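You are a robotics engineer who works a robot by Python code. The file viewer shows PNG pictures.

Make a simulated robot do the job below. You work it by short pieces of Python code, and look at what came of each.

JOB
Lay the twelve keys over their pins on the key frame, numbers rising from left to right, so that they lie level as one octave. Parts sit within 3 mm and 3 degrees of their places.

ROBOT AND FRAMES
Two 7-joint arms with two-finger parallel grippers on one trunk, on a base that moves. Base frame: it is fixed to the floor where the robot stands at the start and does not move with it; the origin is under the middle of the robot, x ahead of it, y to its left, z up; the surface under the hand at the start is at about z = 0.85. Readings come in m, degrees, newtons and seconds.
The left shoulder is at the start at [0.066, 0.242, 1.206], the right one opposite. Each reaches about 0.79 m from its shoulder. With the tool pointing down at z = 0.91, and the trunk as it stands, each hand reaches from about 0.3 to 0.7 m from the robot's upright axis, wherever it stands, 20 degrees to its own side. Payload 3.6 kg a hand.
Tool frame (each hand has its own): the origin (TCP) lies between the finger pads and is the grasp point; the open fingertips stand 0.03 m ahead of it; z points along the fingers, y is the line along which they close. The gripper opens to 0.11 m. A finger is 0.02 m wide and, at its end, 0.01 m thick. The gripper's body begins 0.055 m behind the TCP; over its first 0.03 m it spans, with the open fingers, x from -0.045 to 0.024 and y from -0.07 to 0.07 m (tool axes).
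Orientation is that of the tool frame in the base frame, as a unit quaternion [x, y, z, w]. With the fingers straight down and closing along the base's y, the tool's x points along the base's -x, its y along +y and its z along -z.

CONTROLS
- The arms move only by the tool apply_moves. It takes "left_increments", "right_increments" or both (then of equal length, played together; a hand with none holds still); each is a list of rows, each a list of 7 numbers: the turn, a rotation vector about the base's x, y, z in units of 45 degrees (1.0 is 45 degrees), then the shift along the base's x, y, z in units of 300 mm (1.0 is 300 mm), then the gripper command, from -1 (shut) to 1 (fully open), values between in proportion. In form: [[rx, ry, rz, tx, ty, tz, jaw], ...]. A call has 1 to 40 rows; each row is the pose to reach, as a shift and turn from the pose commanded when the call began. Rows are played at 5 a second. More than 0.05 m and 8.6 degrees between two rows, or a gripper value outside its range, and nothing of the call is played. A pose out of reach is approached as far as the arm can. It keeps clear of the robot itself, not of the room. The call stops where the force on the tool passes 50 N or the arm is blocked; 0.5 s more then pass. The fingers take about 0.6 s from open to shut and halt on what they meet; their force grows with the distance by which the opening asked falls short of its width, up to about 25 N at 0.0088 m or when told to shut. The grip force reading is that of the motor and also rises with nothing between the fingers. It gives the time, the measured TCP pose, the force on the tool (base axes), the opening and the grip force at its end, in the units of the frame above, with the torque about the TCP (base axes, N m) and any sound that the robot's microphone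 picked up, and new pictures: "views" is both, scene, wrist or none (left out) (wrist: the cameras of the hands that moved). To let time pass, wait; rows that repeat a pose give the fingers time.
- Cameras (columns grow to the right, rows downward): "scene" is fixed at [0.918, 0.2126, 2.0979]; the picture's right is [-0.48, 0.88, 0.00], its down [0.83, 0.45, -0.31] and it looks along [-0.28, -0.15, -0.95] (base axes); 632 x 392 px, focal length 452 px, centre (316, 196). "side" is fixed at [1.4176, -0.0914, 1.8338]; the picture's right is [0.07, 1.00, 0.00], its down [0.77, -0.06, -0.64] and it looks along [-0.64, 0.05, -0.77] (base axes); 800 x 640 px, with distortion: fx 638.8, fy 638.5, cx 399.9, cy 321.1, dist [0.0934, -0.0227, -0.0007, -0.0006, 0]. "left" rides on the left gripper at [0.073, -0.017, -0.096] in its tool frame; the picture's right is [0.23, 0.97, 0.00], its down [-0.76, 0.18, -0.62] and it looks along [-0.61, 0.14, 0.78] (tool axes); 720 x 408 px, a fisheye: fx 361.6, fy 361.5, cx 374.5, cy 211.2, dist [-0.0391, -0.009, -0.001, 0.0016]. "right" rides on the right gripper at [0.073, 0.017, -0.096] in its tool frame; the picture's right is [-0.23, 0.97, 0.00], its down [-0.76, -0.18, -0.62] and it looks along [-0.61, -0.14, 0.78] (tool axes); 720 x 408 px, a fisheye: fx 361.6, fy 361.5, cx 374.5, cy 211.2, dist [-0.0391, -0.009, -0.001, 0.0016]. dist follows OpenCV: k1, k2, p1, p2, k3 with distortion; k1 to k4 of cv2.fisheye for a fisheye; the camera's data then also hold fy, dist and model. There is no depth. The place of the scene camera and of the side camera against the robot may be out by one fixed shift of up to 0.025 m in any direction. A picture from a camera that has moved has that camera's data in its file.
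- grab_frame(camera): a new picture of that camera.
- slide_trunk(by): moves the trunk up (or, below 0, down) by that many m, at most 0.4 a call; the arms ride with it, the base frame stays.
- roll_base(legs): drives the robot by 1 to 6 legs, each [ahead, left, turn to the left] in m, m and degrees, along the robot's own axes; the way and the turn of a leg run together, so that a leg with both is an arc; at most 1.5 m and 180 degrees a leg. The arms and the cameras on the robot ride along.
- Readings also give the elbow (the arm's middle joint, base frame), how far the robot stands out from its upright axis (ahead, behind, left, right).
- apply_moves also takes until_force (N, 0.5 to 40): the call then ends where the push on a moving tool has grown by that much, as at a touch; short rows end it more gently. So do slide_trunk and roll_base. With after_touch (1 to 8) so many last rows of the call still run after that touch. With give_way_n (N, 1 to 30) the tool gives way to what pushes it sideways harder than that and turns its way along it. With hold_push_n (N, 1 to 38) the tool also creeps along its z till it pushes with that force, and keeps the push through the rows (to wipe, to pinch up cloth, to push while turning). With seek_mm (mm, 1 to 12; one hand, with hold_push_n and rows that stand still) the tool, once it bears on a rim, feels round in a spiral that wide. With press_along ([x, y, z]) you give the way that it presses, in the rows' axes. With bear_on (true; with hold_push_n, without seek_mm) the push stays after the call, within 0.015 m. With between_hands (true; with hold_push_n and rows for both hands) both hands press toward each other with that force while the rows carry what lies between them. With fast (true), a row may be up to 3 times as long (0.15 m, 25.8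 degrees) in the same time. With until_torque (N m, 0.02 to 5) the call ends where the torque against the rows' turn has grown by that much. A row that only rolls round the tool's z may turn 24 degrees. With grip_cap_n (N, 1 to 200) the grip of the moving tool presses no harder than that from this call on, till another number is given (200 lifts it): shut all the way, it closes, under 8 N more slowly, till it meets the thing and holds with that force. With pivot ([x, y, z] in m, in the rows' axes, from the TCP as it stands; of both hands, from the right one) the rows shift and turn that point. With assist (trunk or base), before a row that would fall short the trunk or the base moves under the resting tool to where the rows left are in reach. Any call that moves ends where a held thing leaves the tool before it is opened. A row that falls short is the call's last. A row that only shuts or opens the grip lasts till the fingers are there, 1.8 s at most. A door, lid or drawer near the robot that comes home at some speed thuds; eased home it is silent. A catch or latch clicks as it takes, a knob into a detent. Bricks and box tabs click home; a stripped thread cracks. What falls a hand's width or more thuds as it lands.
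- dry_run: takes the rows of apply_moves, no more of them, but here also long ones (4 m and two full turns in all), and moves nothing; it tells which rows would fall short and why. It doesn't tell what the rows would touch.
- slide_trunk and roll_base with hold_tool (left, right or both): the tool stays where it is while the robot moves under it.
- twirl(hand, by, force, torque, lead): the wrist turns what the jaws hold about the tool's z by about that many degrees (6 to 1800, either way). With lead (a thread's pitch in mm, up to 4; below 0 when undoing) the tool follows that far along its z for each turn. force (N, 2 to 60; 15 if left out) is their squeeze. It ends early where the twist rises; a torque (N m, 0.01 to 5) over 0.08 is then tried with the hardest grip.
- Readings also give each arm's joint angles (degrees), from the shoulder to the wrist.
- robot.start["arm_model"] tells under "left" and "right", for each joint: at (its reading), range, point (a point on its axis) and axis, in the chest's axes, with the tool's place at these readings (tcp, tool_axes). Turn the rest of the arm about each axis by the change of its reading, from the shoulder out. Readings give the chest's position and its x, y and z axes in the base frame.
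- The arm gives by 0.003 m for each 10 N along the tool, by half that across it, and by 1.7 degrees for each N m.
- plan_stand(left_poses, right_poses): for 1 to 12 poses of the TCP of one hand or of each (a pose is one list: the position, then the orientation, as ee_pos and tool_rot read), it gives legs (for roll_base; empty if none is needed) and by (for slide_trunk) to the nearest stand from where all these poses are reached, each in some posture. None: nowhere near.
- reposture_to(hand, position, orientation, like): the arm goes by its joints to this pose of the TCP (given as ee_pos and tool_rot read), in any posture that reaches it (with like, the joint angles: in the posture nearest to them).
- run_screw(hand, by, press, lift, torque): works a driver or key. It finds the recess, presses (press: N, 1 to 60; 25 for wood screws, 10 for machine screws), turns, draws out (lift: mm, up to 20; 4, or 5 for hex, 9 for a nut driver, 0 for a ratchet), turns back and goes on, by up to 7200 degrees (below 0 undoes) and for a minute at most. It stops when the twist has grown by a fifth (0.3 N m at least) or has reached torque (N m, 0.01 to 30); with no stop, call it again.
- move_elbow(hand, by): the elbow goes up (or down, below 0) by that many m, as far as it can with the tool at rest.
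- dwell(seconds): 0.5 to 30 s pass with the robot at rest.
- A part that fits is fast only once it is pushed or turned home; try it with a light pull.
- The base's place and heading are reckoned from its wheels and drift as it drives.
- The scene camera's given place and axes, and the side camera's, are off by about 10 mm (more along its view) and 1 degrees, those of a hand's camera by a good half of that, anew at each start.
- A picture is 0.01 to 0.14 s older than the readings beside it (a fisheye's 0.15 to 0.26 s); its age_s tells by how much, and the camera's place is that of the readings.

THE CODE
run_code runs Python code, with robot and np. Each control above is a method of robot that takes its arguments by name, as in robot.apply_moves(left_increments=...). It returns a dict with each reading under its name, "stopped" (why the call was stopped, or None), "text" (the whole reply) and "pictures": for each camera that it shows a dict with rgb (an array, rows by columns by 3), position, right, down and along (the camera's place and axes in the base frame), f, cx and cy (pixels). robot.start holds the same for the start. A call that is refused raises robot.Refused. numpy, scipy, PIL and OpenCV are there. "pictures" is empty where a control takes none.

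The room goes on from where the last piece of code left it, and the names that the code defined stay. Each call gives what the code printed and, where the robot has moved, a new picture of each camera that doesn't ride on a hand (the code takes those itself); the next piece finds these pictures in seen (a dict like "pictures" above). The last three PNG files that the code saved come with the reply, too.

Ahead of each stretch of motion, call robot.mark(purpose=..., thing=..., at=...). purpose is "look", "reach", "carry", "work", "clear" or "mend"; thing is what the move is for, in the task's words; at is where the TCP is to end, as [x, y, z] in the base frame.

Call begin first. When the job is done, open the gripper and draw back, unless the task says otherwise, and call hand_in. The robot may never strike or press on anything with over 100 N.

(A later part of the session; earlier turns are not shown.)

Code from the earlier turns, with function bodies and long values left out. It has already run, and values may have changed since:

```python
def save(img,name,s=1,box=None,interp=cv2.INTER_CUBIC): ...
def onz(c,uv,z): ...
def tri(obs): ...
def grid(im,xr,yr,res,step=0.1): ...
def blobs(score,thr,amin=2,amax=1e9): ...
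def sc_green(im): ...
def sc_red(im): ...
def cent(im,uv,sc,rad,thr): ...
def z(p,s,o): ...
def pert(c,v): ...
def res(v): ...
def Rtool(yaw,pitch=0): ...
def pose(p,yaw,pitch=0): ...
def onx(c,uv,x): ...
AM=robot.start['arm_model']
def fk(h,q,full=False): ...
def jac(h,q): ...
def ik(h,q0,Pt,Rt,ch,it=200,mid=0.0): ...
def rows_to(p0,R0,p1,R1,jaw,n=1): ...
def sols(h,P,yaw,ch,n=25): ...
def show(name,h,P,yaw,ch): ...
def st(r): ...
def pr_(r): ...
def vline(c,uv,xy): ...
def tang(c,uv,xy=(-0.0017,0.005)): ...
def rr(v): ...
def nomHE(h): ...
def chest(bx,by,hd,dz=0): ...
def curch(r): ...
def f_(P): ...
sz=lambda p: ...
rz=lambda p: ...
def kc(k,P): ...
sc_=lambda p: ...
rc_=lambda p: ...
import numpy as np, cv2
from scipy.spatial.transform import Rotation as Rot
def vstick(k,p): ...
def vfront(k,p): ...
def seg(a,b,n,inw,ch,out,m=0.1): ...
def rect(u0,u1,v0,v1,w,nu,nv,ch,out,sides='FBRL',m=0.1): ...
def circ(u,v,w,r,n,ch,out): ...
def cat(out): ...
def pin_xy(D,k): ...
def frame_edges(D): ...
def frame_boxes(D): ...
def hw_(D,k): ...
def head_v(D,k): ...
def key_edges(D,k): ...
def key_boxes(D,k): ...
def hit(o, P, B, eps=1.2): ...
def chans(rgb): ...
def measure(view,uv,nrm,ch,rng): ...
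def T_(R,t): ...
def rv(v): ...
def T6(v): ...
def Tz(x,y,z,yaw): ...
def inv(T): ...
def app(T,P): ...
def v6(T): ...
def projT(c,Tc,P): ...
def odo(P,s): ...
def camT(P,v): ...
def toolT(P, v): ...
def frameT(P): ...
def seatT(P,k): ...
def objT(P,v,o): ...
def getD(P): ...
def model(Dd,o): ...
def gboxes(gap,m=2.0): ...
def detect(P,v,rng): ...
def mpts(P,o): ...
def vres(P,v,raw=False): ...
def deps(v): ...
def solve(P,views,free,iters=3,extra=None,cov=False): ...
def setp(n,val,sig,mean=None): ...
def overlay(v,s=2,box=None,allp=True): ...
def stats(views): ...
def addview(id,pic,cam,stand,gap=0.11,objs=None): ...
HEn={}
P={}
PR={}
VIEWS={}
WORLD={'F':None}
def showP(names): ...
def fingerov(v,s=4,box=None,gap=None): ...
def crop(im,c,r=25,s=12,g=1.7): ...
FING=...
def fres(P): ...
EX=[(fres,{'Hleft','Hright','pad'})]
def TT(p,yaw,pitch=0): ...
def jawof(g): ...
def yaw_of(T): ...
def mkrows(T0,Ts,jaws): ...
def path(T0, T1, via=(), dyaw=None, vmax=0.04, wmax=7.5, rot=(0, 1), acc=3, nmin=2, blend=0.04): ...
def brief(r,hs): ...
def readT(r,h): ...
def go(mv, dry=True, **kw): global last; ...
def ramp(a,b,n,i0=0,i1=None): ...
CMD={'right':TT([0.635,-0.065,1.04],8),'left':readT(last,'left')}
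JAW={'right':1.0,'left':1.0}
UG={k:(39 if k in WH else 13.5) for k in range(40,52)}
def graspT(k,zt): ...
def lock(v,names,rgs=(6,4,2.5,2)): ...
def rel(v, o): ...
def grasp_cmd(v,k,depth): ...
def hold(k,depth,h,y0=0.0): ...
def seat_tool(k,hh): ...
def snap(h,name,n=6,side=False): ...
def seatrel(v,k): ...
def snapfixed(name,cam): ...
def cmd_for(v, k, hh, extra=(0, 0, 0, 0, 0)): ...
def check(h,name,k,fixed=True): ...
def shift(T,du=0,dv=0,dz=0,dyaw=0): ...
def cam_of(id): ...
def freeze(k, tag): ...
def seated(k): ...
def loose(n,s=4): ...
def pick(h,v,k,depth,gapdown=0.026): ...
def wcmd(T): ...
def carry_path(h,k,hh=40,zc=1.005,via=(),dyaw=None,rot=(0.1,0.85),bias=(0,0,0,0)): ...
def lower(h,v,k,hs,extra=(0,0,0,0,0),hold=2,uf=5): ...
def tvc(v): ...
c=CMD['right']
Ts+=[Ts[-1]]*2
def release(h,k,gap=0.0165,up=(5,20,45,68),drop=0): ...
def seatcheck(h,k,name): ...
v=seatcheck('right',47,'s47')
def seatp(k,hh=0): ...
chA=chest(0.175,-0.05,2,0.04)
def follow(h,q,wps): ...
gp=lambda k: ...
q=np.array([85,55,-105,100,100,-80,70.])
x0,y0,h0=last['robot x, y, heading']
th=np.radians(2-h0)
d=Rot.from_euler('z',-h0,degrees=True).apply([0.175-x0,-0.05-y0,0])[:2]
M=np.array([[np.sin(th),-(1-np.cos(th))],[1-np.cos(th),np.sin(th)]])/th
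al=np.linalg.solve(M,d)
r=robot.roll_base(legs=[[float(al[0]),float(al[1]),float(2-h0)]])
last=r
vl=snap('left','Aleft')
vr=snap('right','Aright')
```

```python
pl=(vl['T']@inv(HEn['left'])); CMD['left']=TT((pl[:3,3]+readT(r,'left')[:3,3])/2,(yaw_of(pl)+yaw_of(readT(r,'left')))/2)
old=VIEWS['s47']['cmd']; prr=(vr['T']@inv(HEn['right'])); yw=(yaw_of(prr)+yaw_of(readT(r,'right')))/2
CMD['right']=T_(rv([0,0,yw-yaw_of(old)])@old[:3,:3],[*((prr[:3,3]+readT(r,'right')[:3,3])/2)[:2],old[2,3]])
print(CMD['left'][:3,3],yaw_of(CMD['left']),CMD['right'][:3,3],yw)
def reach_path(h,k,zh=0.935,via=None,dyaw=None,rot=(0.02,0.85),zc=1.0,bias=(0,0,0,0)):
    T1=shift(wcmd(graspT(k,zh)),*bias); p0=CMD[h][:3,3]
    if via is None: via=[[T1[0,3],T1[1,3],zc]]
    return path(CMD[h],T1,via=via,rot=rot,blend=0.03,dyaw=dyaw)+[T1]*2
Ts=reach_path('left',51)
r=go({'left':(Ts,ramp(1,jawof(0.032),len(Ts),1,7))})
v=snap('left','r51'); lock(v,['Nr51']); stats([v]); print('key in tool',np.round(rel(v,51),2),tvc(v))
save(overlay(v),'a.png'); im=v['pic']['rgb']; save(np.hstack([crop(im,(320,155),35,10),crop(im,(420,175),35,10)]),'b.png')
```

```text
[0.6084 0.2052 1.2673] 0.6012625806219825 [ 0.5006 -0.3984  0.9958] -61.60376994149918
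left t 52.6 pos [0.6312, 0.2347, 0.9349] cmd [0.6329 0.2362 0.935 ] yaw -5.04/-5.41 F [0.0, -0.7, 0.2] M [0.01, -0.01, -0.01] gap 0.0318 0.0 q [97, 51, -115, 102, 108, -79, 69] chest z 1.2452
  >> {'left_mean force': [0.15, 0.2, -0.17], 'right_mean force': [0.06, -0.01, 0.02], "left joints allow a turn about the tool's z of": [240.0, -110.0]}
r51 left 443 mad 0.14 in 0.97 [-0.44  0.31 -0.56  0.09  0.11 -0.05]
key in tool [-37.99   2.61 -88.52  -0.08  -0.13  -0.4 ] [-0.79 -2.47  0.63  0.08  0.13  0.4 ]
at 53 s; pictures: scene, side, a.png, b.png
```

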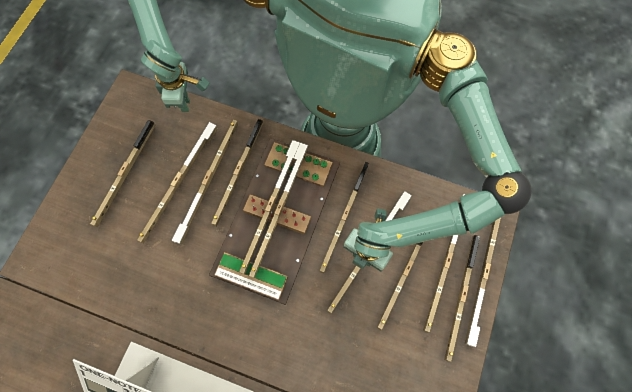

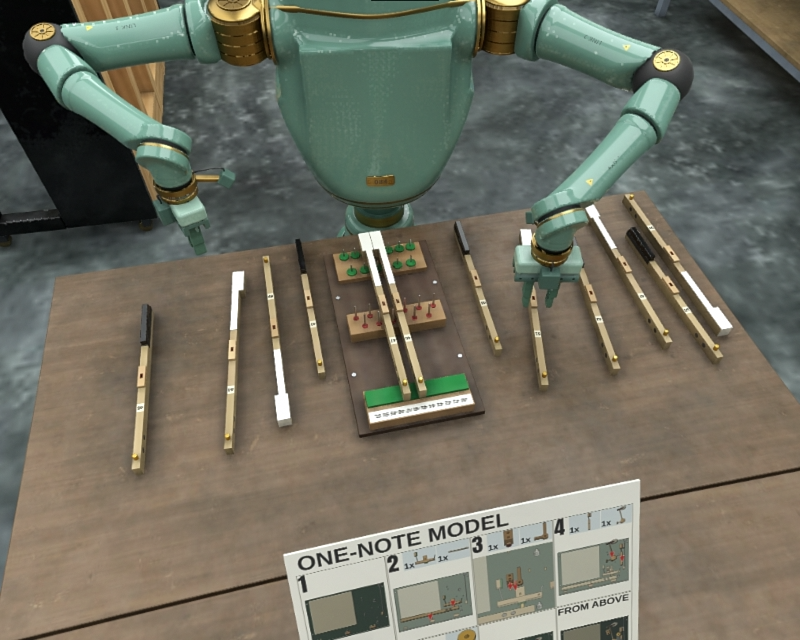

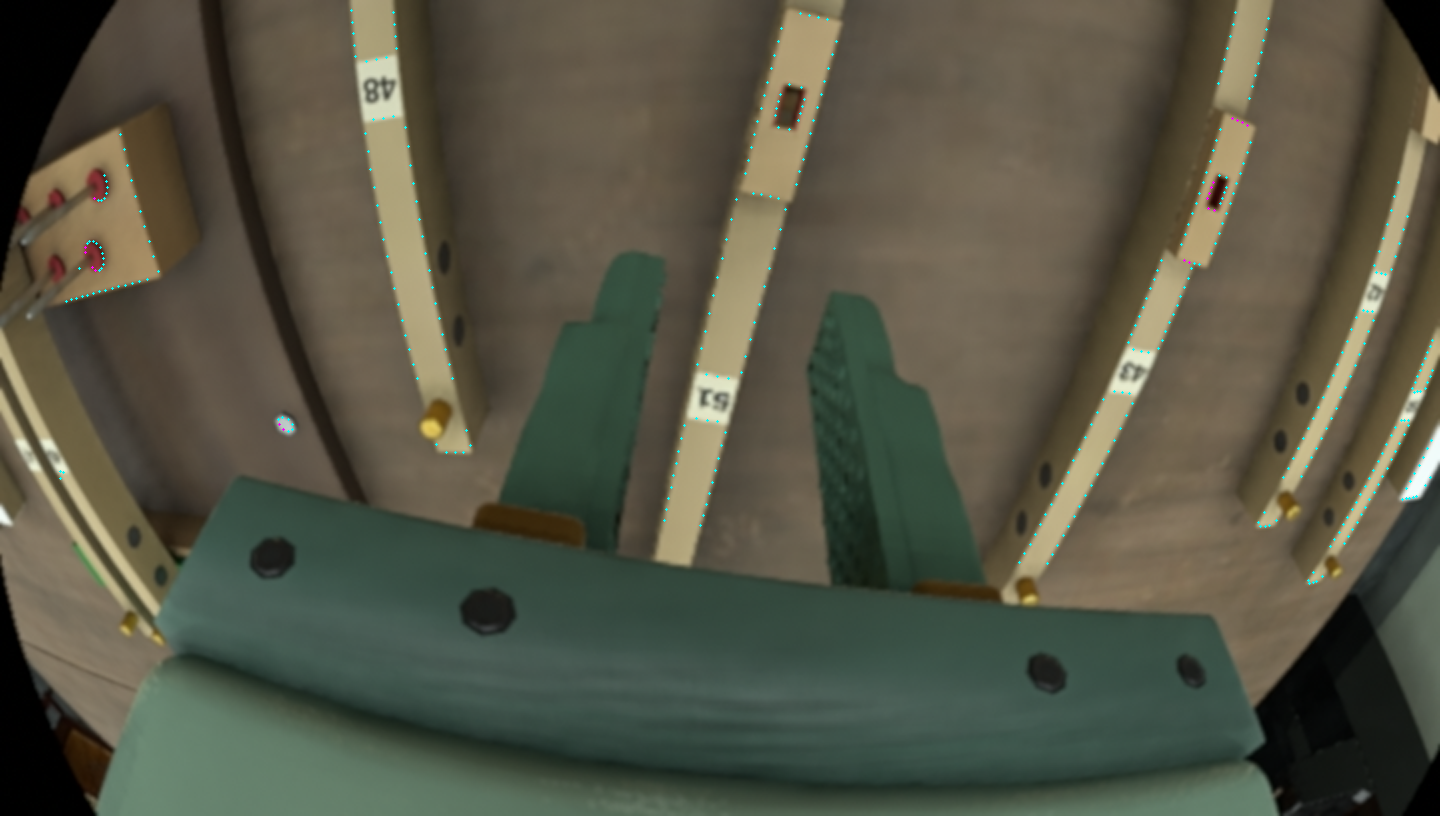

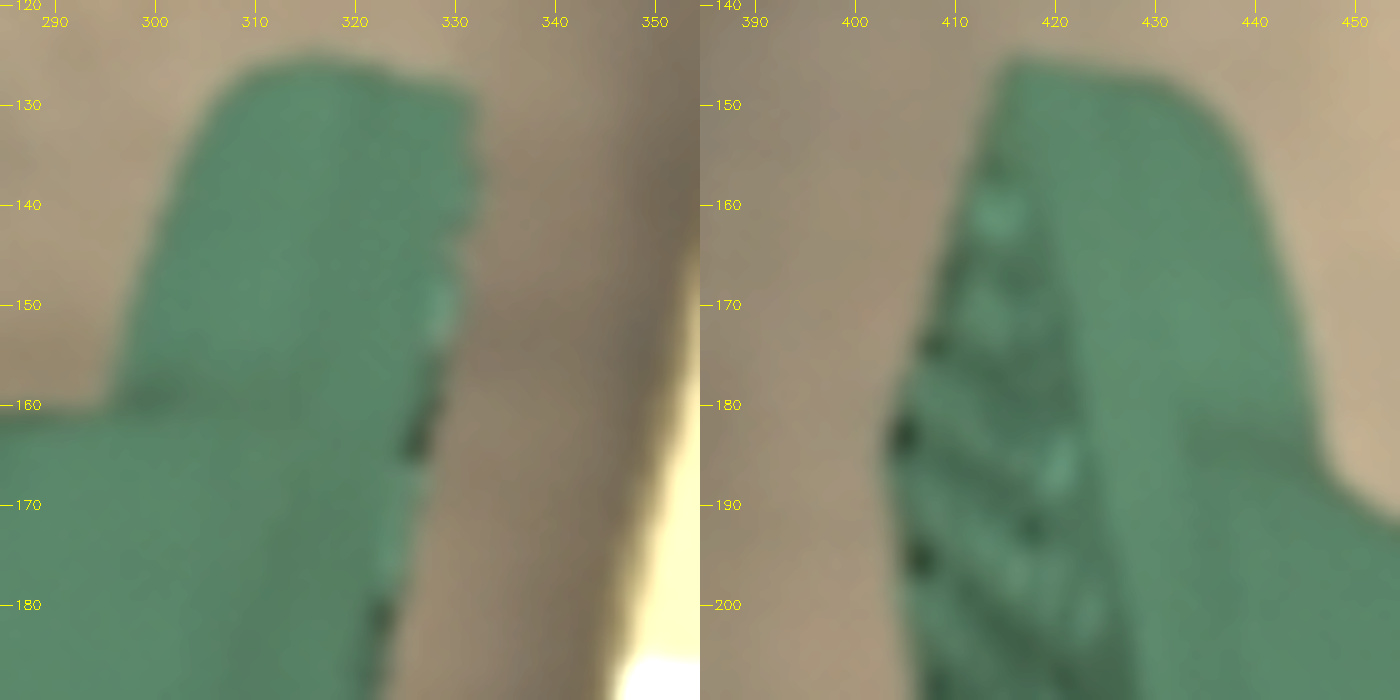

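```python
FING['left']+=[((1,-1),(332.4,128.5),.0318),((1,1),(414.8,145.2),.0318),((-1,1),(403.5,184.5),.0318)]
for n in ['3right','4right','6right','2right','1right','1left']: PR['N'+n]=(np.zeros(6),np.array([1,1,1,.15,.15,.15]))
use=['0side','0scene','0left','0right','1right','1left','2right','3right','4right','5right','6right','6rights','6rightscene','12right','12rightside','13right','s47','s47side','s47scene','Aleft','Aright','r51']
V=[VIEWS[n] for n in use]; fr=sorted(set().union(*[deps(x) for x in V])|{'pad'})
sd=solve(P,V,fr,3,extra=EX,cov=True); showP(['F','zt','Hleft','Hright','OA','pad','S45','S47']); print(np.round(fres(P)*.5,1))
print('key in tool',np.round(rel(v,51),2),tvc(v))
w=pick('left',v,51,16); save(overlay(w),'a.png')
```

```text
F [621.25 -35.4  887.49   8.58] [0.39 0.4  0.58 0.05]
zt [847.07] [0.58]
Hleft [ 2.05  3.4   1.01 -0.13 -0.22  0.68] [0.19 0.33 0.51 0.06 0.07 0.06]
Hright [-3.93 -1.55 18.23  0.53  0.66 -0.24] [0.13 0.3  0.45 0.05 0.05 0.05]
OA [ 1.58 -5.21  0.35] [0.58 1.03 0.07]
pad [ 9.74  0.76 30.15] [0.06 0.11 0.45]
S45 [-0.25 -0.12 -0.39 -0.85 -0.04  0.03] [0.07 0.18 0.13 0.36 0.08 0.02]
S47 [-0.31  0.18 -0.47 -0.08  0.01  0.08] [0.07 0.21 0.14 0.43 0.08 0.03]
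[-0.9 -0.2  0.   0.2  0.3 -0.2  0.1  0.2 -0.  -0.6  0.2  0.2 -0.3  0.1 -0.3  0.9  0.8 -1.3  0.2  0.2 -0.2  0.3 -0.   0.4  0.5 -0.3 -0.8 -0.3]
key in tool [-38.09   2.59 -88.52  -0.05  -0.09  -0.4 ] [-0.54 -2.16  0.53  0.05  0.09  0.35]
left t 54.3 pos [0.634, 0.2372, 0.8827] cmd [0.634  0.2384 0.8845] yaw -5.62/-5.80 F [0.0, -0.1, -0.5] M [0.02, -0.01, 0.02] gap 0.0115 25.0 q [91, 48, -116, 96, 103, -72, 65] chest z 1.2481
  >> {"left joints allow a turn about the tool's z of": [240.0, -110.0]}
g51 left 245 mad 0.11 in 0.98 [-0.1  -2.07 -0.83  0.04  0.16 -0.05]
G [-39.28  -0.07 -35.78  -0.03  -0.39   0.03]
at 54 s; pictures: scene, side, a.png
```

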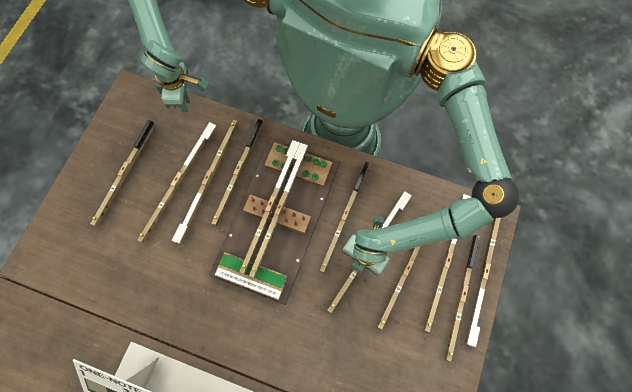

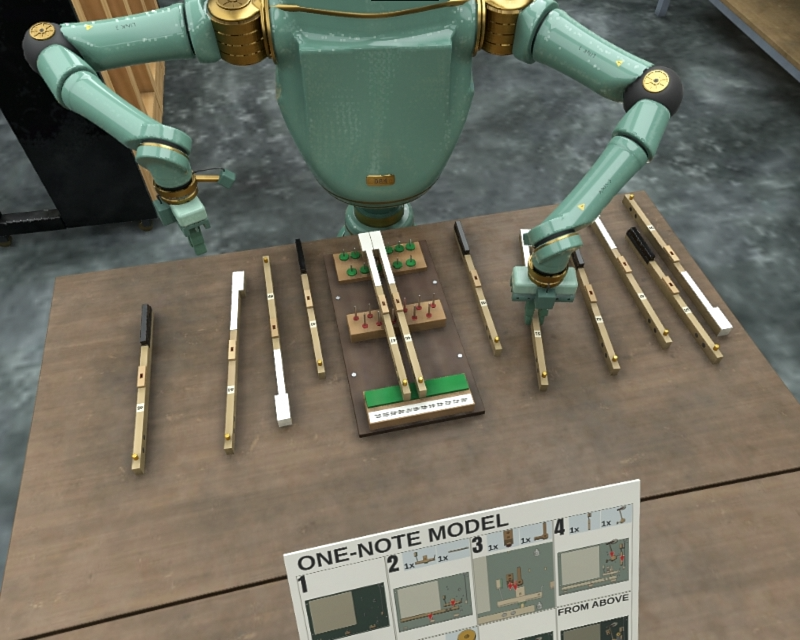

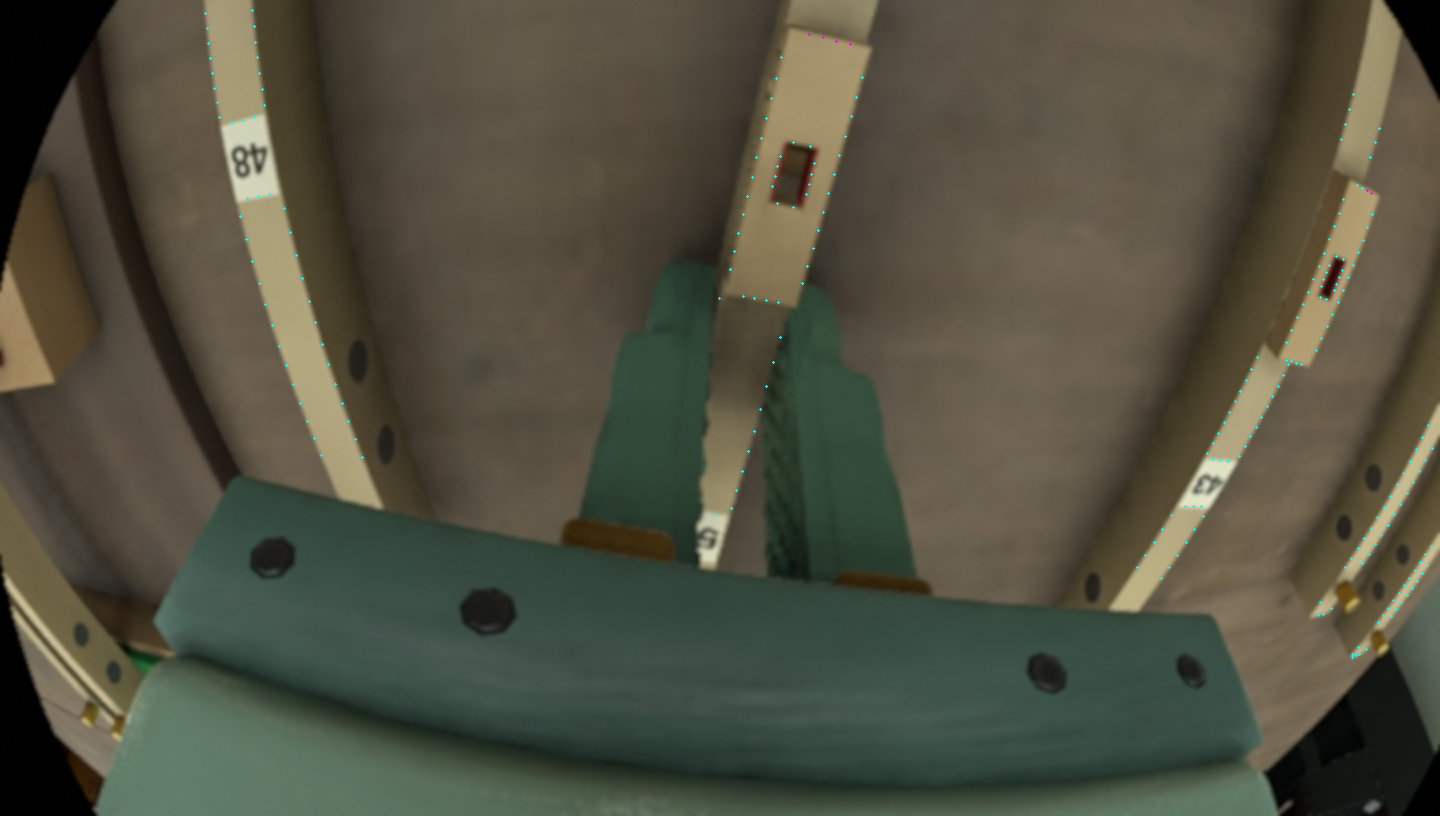

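```python
def carry_path(h,k,hh=39.5,zc=1.0,via=(),dyaw=None,rot=(0.1,0.88),bias=(0,0,0,0)):
    T1=shift(wcmd(seat_tool(k,hh)),*bias); p0=CMD[h][:3,3]; Tb=shift(T1,dz=8)
    Ts=path(CMD[h],Tb,via=[[p0[0],p0[1],zc],*via,[T1[0,3],T1[1,3],zc]],rot=rot,vmax=0.04,wmax=7.5,dyaw=dyaw,blend=0.02)
    return Ts+[shift(T1,dz=3),T1,T1,T1]
def carry(h,k,**kw):
    robot.mark(purpose='carry',thing='key %d'%k,at=list(map(float,wcmd(seat_tool(k,0))[:3,3])))
    Ts=carry_path(h,k,**kw); r=go({h:(Ts,-1)})
    v=check(h,'h%d'%k,k); print('tvc',tvc(v)); save(overlay(v),'a.png'); freeze(k,'h'); return v
v=carry('left',51,bias=(0.5,1.8,0,-0.3))
```

```text
left t 58.0 pos [0.6696, -0.1035, 0.9604] cmd [ 0.6697 -0.1013  0.9625] yaw 7.79/7.90 F [-0.2, -0.4, -0.2] M [0.02, 0.03, 0.01] gap 0.0115 25.1 q [97, -6, -111, 64, 126, -84, 99] chest z 1.2461
  >> {'left_mean force': [0.15, 0.07, -1.26], 'right_mean force': [0.27, -0.01, -0.31], "left joints allow a turn about the tool's z of": [280.0, -90.0]}
h51 left 644 mad 0.17 in 0.97 [ 0.18 -1.15 -1.47  0.03  0.04  0.07]
G [-39.27   0.07 -35.84  -0.08  -0.36  -0.11] key vs seat [-1.42 -0.08 38.03 -0.25  0.1  -0.52]
tvc [-1.87 -2.18 -1.47 -0.19  0.07 -0.09]
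at 58 s; pictures: scene, side, a.png
```

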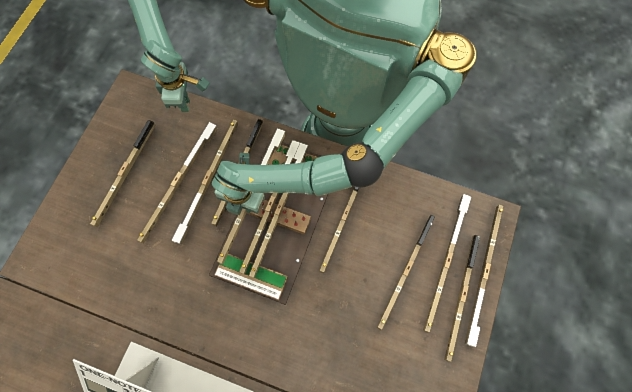

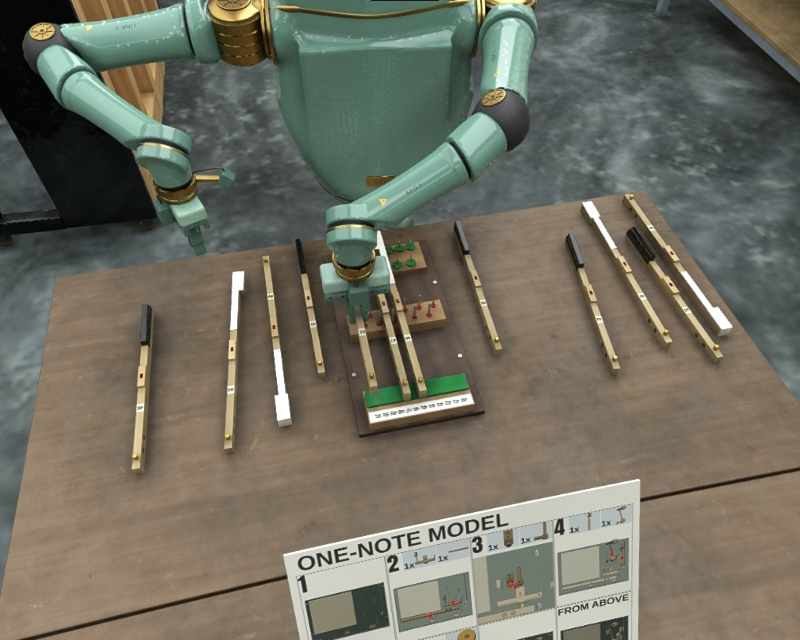

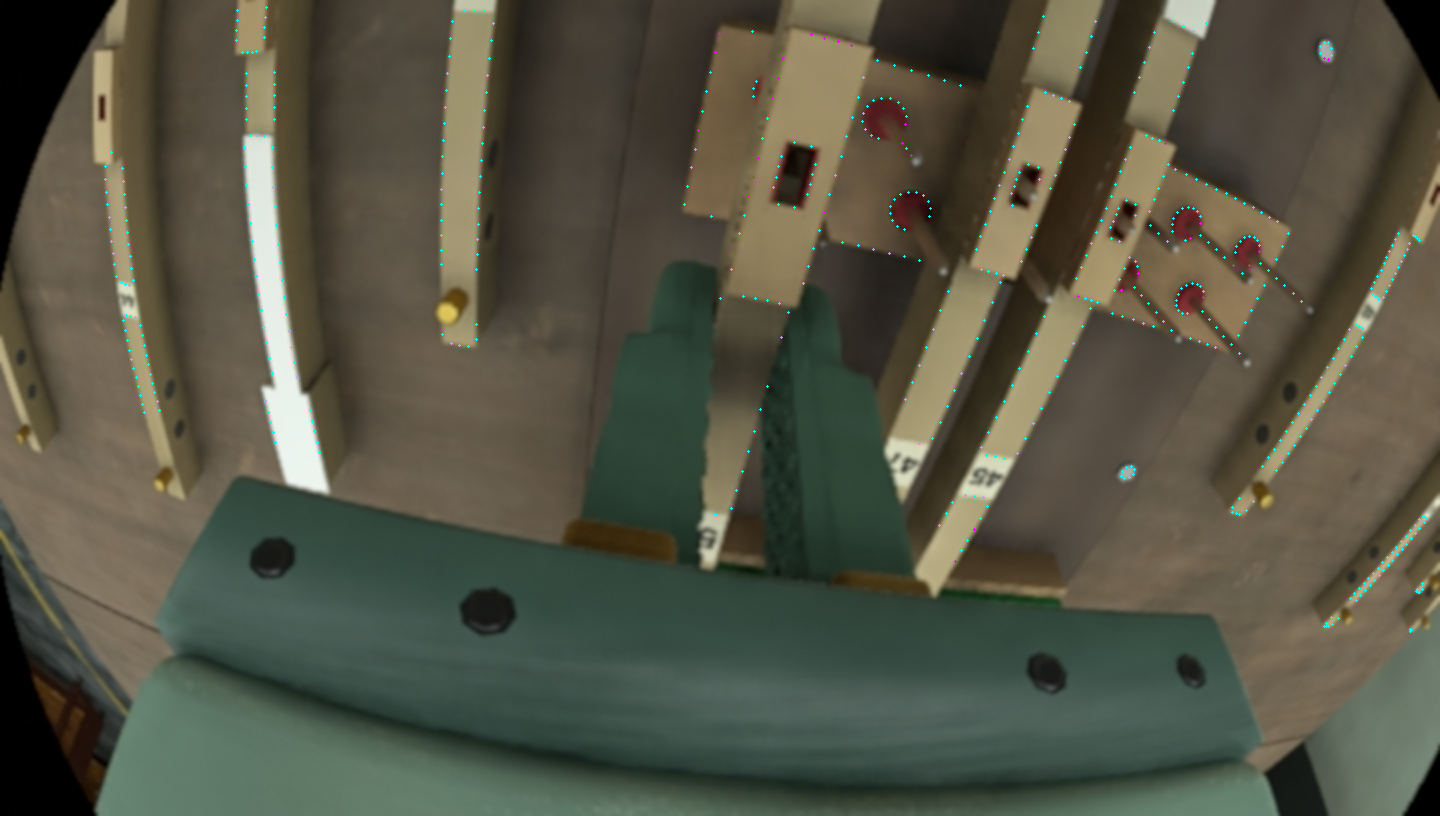

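```python
def mid(h,v,k,hs=(37,35,31.5,27,22,17,13.5,11.5),extra=(0,0,0,0,0)):
    r=lower(h,v,k,hs,extra=extra,uf=6); v=check(h,'m%d'%k,k); print('tvc',tvc(v)); freeze(k,'m'); return v
v=mid('left',v,51)
```

```text
left t 60.2 pos [0.6704, -0.1028, 0.9343] cmd [ 0.671  -0.1009  0.936 ] yaw 8.49/8.43 F [0.8, -1.8, -0.2] M [-0.05, 0.01, 0.13] gap 0.0115 25.2 q [93, -7, -112, 61, 123, -83, 98] chest z 1.2461
  >> {'left_mean force': [0.52, -2.57, -0.25], 'right_mean force': [-0.05, 0.7, 0.53], "left joints allow a turn about the tool's z of": [280.0, -90.0]}
m51 left 556 mad 0.16 in 0.95 [-0.22 -2.38  0.15 -0.02  0.06  0.04]
G [-39.47   0.02 -35.51  -0.05  -0.21  -0.17] key vs seat [ 0.25  0.37 12.07  0.16  0.19  0.25]
tvc [-1.42 -1.61 -1.24 -0.06  0.11  0.22]
at 60 s; pictures: scene, side
```

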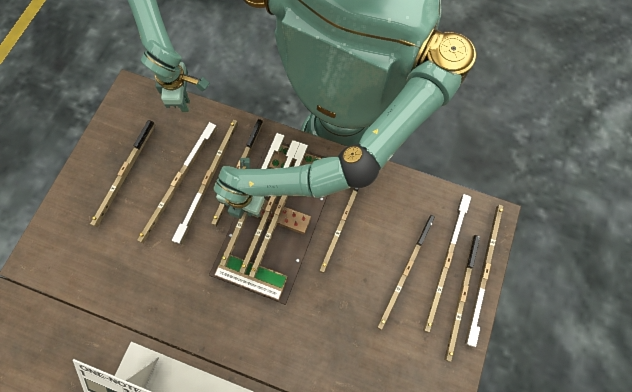

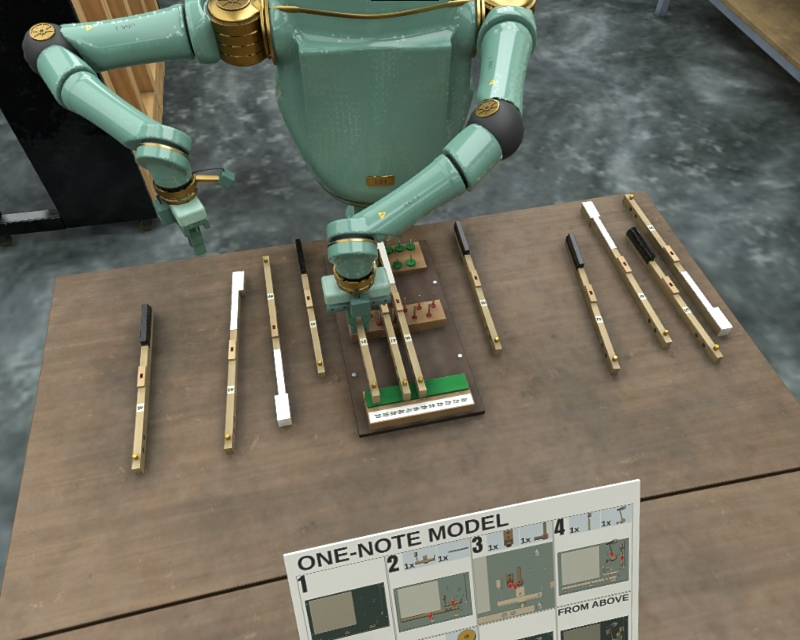

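```python
def finish(h,v,k,hend=0.0,uf=6):
    rd=v['rd']; F=np.array(rd.get(h+'_mean force',rd[h+'_force'])); c=CMD[h]; y=np.radians(yaw_of(c))
    Fu=F[0]*np.cos(y)+F[1]*np.sin(y); Fv=-F[0]*np.sin(y)+F[1]*np.cos(y); s=seatrel(v,k)
    dz_=lambda f:np.sign(f)*max(abs(f)-0.4,0)
    du=np.clip(dz_(Fu)/2.5,-1.5,1.5); dv=np.clip(dz_(Fv)/1.8,-1.6,1.6)
    yfree=s[5]+2.2*dz_(Fv)*UG[k]*1e-3; dyaw=-yfree; dv+=np.radians(dyaw)*UG[k]
    dist=s[2]-hend; n=max(3,int(np.ceil(dist/2.6))+1); f=np.linspace(0,1,n+1)[1:]; f=0.5*f+0.5*f*f*(3-2*f)
    print('finish du %.2f dv %.2f dyaw %.2f dist %.1f'%(du,dv,dyaw,dist))
    Ts=[shift(c,du,dv,-dist*a,dyaw) for a in f]; Ts+=[Ts[-1]]*2
    r=go({h:(Ts,-1)},until_force=uf)
    w=check(h,'e%d'%k,k); print('tvc',tvc(w)); save(overlay(w),'a.png'); freeze(k,'e'); return w
v=finish('left',v,51)
```

```text
finish du 0.00 dv -1.27 dyaw -0.06 dist 12.1
left t 62.0 pos [0.6709, -0.1025, 0.9237] cmd [ 0.6712 -0.1021  0.924 ] yaw 8.38/8.37 F [-0.8, -0.1, -0.5] M [0.02, 0.04, 0.0] gap 0.0115 25.5 q [92, -8, -113, 59, 122, -82, 97] chest z 1.2461
  >> {'left_mean force': [-1.63, -0.81, -0.4], 'right_mean force': [0.01, 0.72, -0.02], "left joints allow a turn about the tool's z of": [270.0, -90.0]}
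e51 left 514 mad 0.20 in 0.95 [-0.3  -2.71 -1.13  0.02 -0.04  0.02]
G [-39.52   0.02 -35.46  -0.05  -0.15  -0.15] key vs seat [ 0.21  0.24  0.25  0.35  0.14 -0.01]
tvc [-1.47 -0.78 -0.98  0.13  0.01  0.01]
at 62 s; pictures: scene, side, a.png
```

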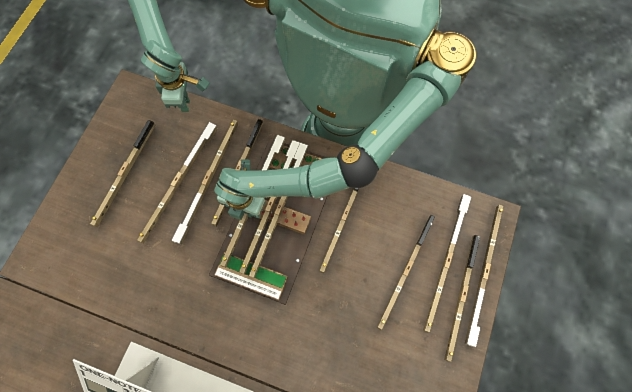

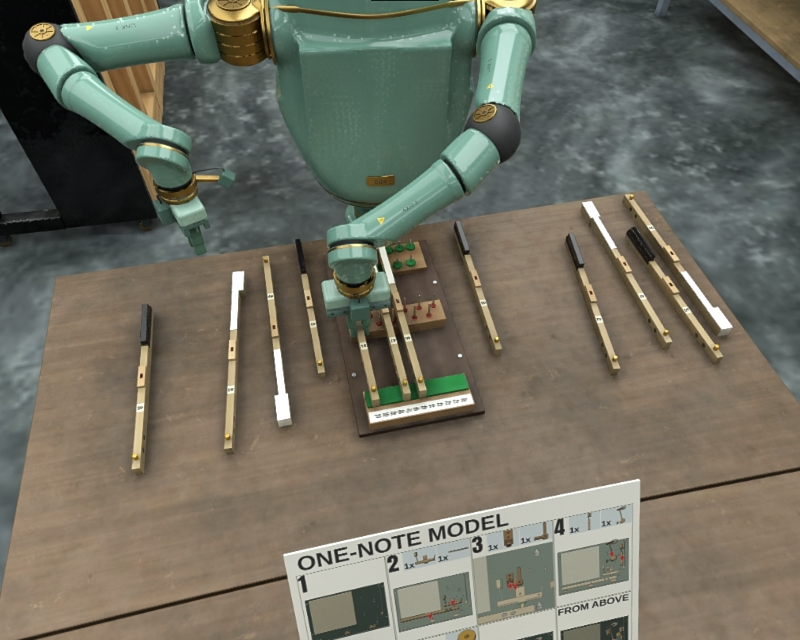

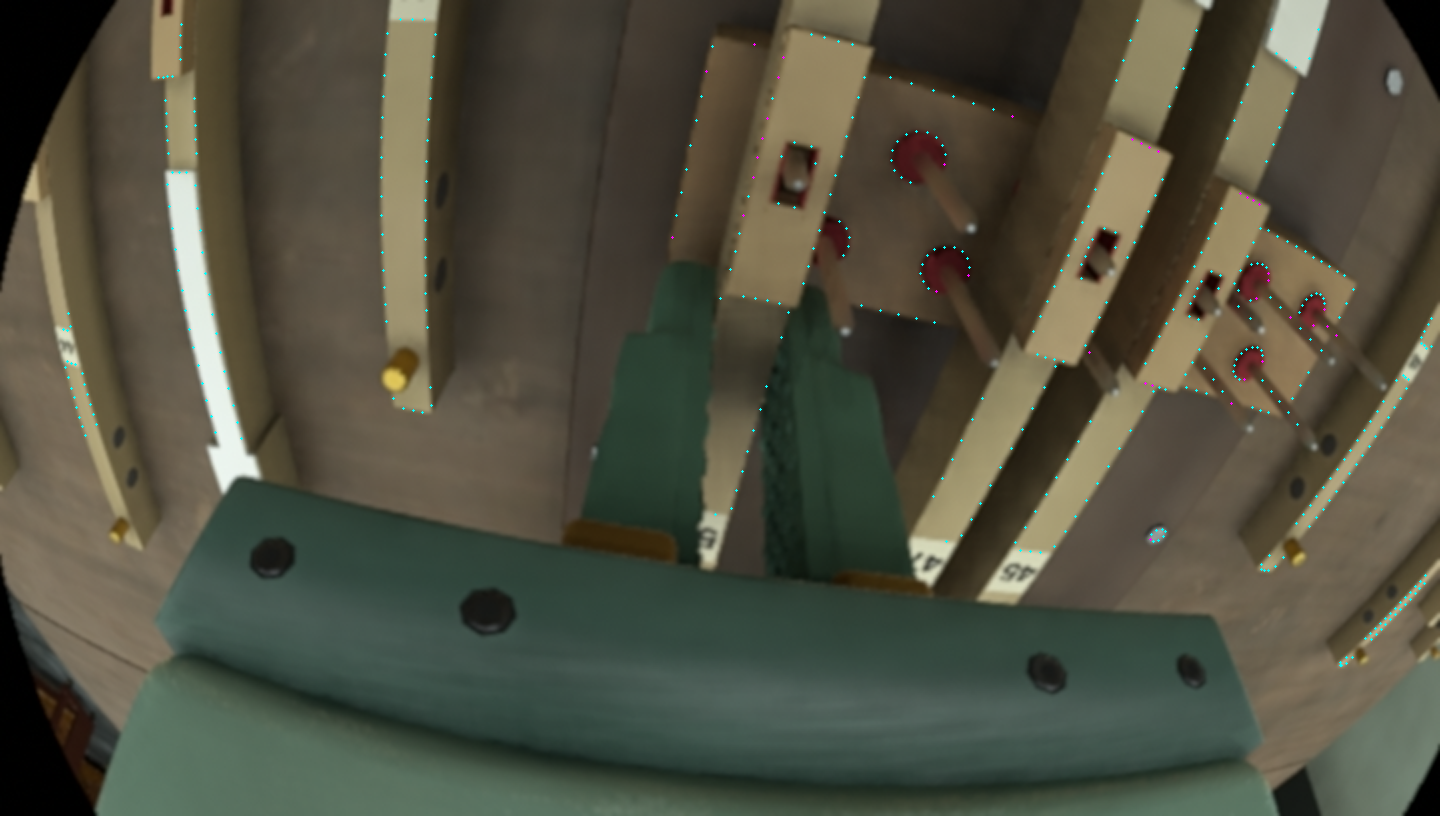

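```python
r=release('left',51); v=seatcheck('left',51,'s51')
def reach(h,k,gap=0.032,ramp_i=(2,8),**kw):
    robot.mark(purpose='reach',thing='key %d'%k,at=list(map(float,wcmd(graspT(k,0.885))[:3,3])))
    Ts=reach_path(h,k,**kw); r=go({h:(Ts,ramp(JAW[h],jawof(gap),len(Ts),*ramp_i))})
    v=snap(h,'r%d'%k); PR['Nr%d'%k]=(np.zeros(6),np.array([1.5,1.5,1.5,.15,.15,.15])); lock(v,['Nr%d'%k]); stats([v]); print('key in tool',np.round(rel(v,k),2),tvc(v)); save(overlay(v),'a.png'); return v
v=reach('left',42,bias=(0.8,1.5,0,-0.2))
```

```text
left t 63.7 pos [0.671, -0.1022, 0.9931] cmd [ 0.6712 -0.1021  0.992 ] yaw 8.38/8.37 F [0.4, 0.2, 0.5] M [-0.01, 0.06, -0.02] gap 0.0166 0.0 q [101, -6, -111, 65, 130, -87, 101] chest z 1.2443
  >> {"left joints allow a turn about the tool's z of": [290.0, -90.0]}
s51 left 767 mad 0.17 in 0.98 [-0.15 -6.81  2.88 -0.11 -0.06 -0.06]
seated 51 [ 0.28  0.08 -0.2  -0.29  0.04  0.09]
left t 67.9 pos [0.555, 0.45, 0.9351] cmd [0.5558 0.4491 0.935 ] yaw 7.34/7.21 F [-0.4, 0.1, 0.6] M [0.0, 0.02, -0.03] gap 0.0318 0.1 q [102, 82, -120, 100, 109, -79, 47] chest z 1.2459
  >> {'left_mean force': [0.03, 0.47, -0.93], 'right_mean force': [-0.52, 0.03, -0.16], "left joints allow a turn about the tool's z of": [220.0, -120.0]}
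r42 left 262 mad 0.15 in 1.00 [ 0.38 -0.12  0.81  0.04  0.   -0.08]
key in tool [-40.27  -2.07 -86.98   0.15   0.09   0.01] [ 0.33  0.79 -0.89 -0.15 -0.09  0.19]
at 68 s; pictures: scene, side, a.png
```

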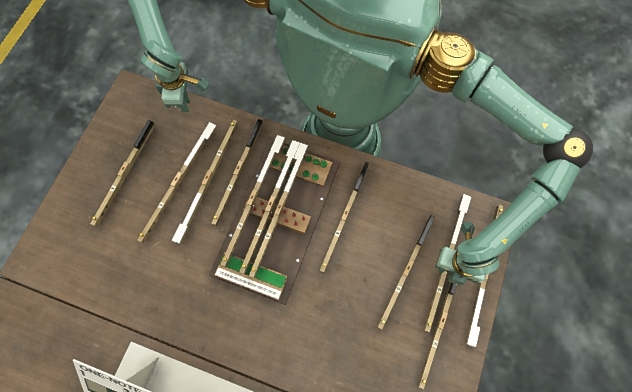

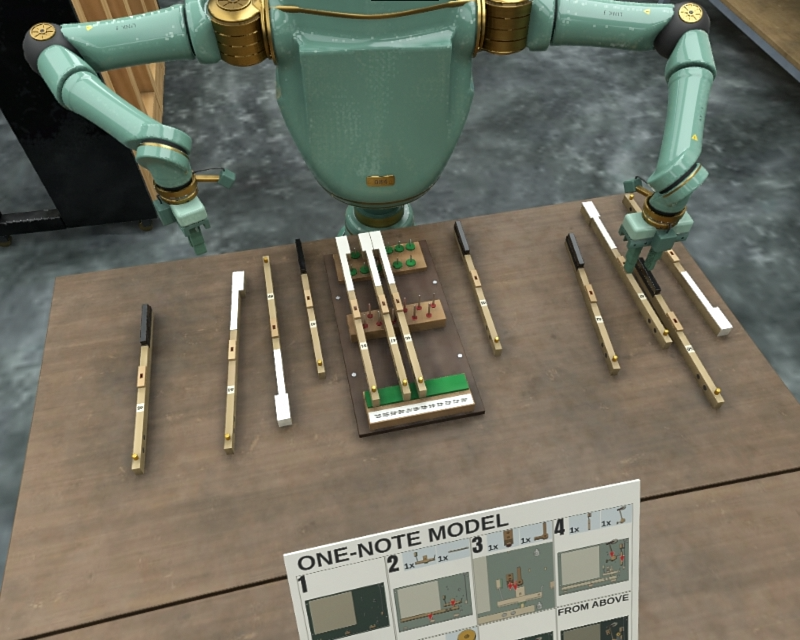

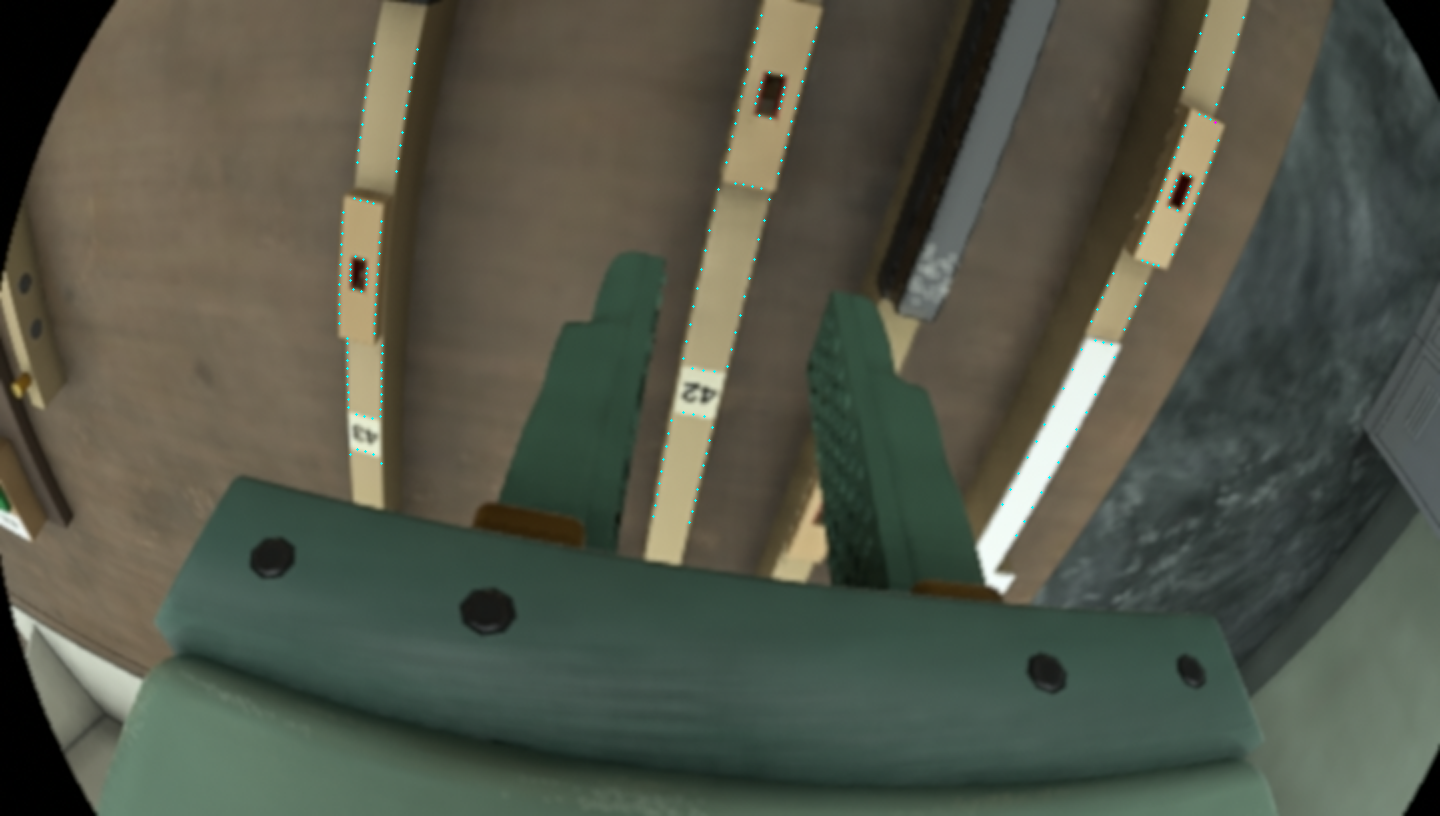

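```python
vs=[snapfixed('r42',c) for c in ('side','scene')]
a=VIEWS['s51side']['pic']['rgb']; b=vs[0]['pic']['rgb']
save(np.hstack([a[170:430,540:780],b[170:430,540:780]]),'b.png',3)
sl=onz(cam_of('r42side'),(675.5,316),0.877); tl=onz(cam_of('r42side'),(720,402),0.871); print(sl,tl)
yw=np.degrees(np.arctan2(*(tl-sl)[1::-1])); 
setp('K50b',[sl[0]*1000,sl[1]*1000,yw],[30,30,5]); WORLD[50]=('t','K50b')
for vv in [v]+vs: vv['objs'][50]=WORLD[50]
for rg in (5,3,2):
    for vv in vs: detect(P,vv,rg)
    solve(P,vs,['K50b'],3)
for rg in (4,2):
    detect(P,v,rg); solve(P,[v]+vs,['K50b','Nr42'],3)
print('old',P['K50'],'new',P['K50b'],'42',P['K42'])
def perobj(vv):
    Tc=camT(P,vv); out={}
    for o,(I,uv,n,wt,ch_) in vv['meas'].items():
        e=((projT(vv['pic'],Tc,app(objT(P,vv,o),mpts(P,o)[I]))-uv)*n).sum(1)-P['E'+vv['cam']][ch_]; out[o]=(len(I),round(float(np.median(np.abs(e))),2))
    return out
for vv in [v]+vs: print(vv['id'],perobj(vv))
print('50 in 42 frame',v6(inv(objT(P,v,42))@objT(P,v,50)))
save(overlay(v),'a.png'); save(overlay(vs[0],2,(0,170,800,620)),'c.png')
```

```text
[0.659  0.4963 0.877 ] [0.8465 0.5096 0.871 ]
old [577.8347 513.5373  10.4472] new [668.8957 491.186    6.4698] 42 [515.4099 440.3994   7.7584]
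r42 {40: (90, 0.1), 42: (84, 0.12), 43: (88, 0.1)}
r42side {'F': (452, 0.11), 40: (110, 0.06), 41: (117, 0.06), 42: (145, 0.05), 43: (114, 0.07), 44: (158, 0.07), 45: (158, 0.14), 46: (116, 0.06), 47: (154, 0.07), 48: (116, 0.08), 49: (154, 0.08), 50: (116, 0.04), 51: (154, 0.09)}
r42scene {'F': (458, 0.09), 40: (80, 0.08), 41: (117, 0.07), 42: (139, 0.09), 43: (116, 0.08), 44: (159, 0.05), 45: (158, 0.15), 46: (116, 0.06), 47: (159, 0.08), 48: (117, 0.06), 49: (157, 0.07), 50: (116, 0.05), 51: (159, 0.08)}
50 in 42 frame [158.9368  29.6017   0.       0.       0.      -1.2886]
at 68 s; pictures: b.png, a.png, c.png
```

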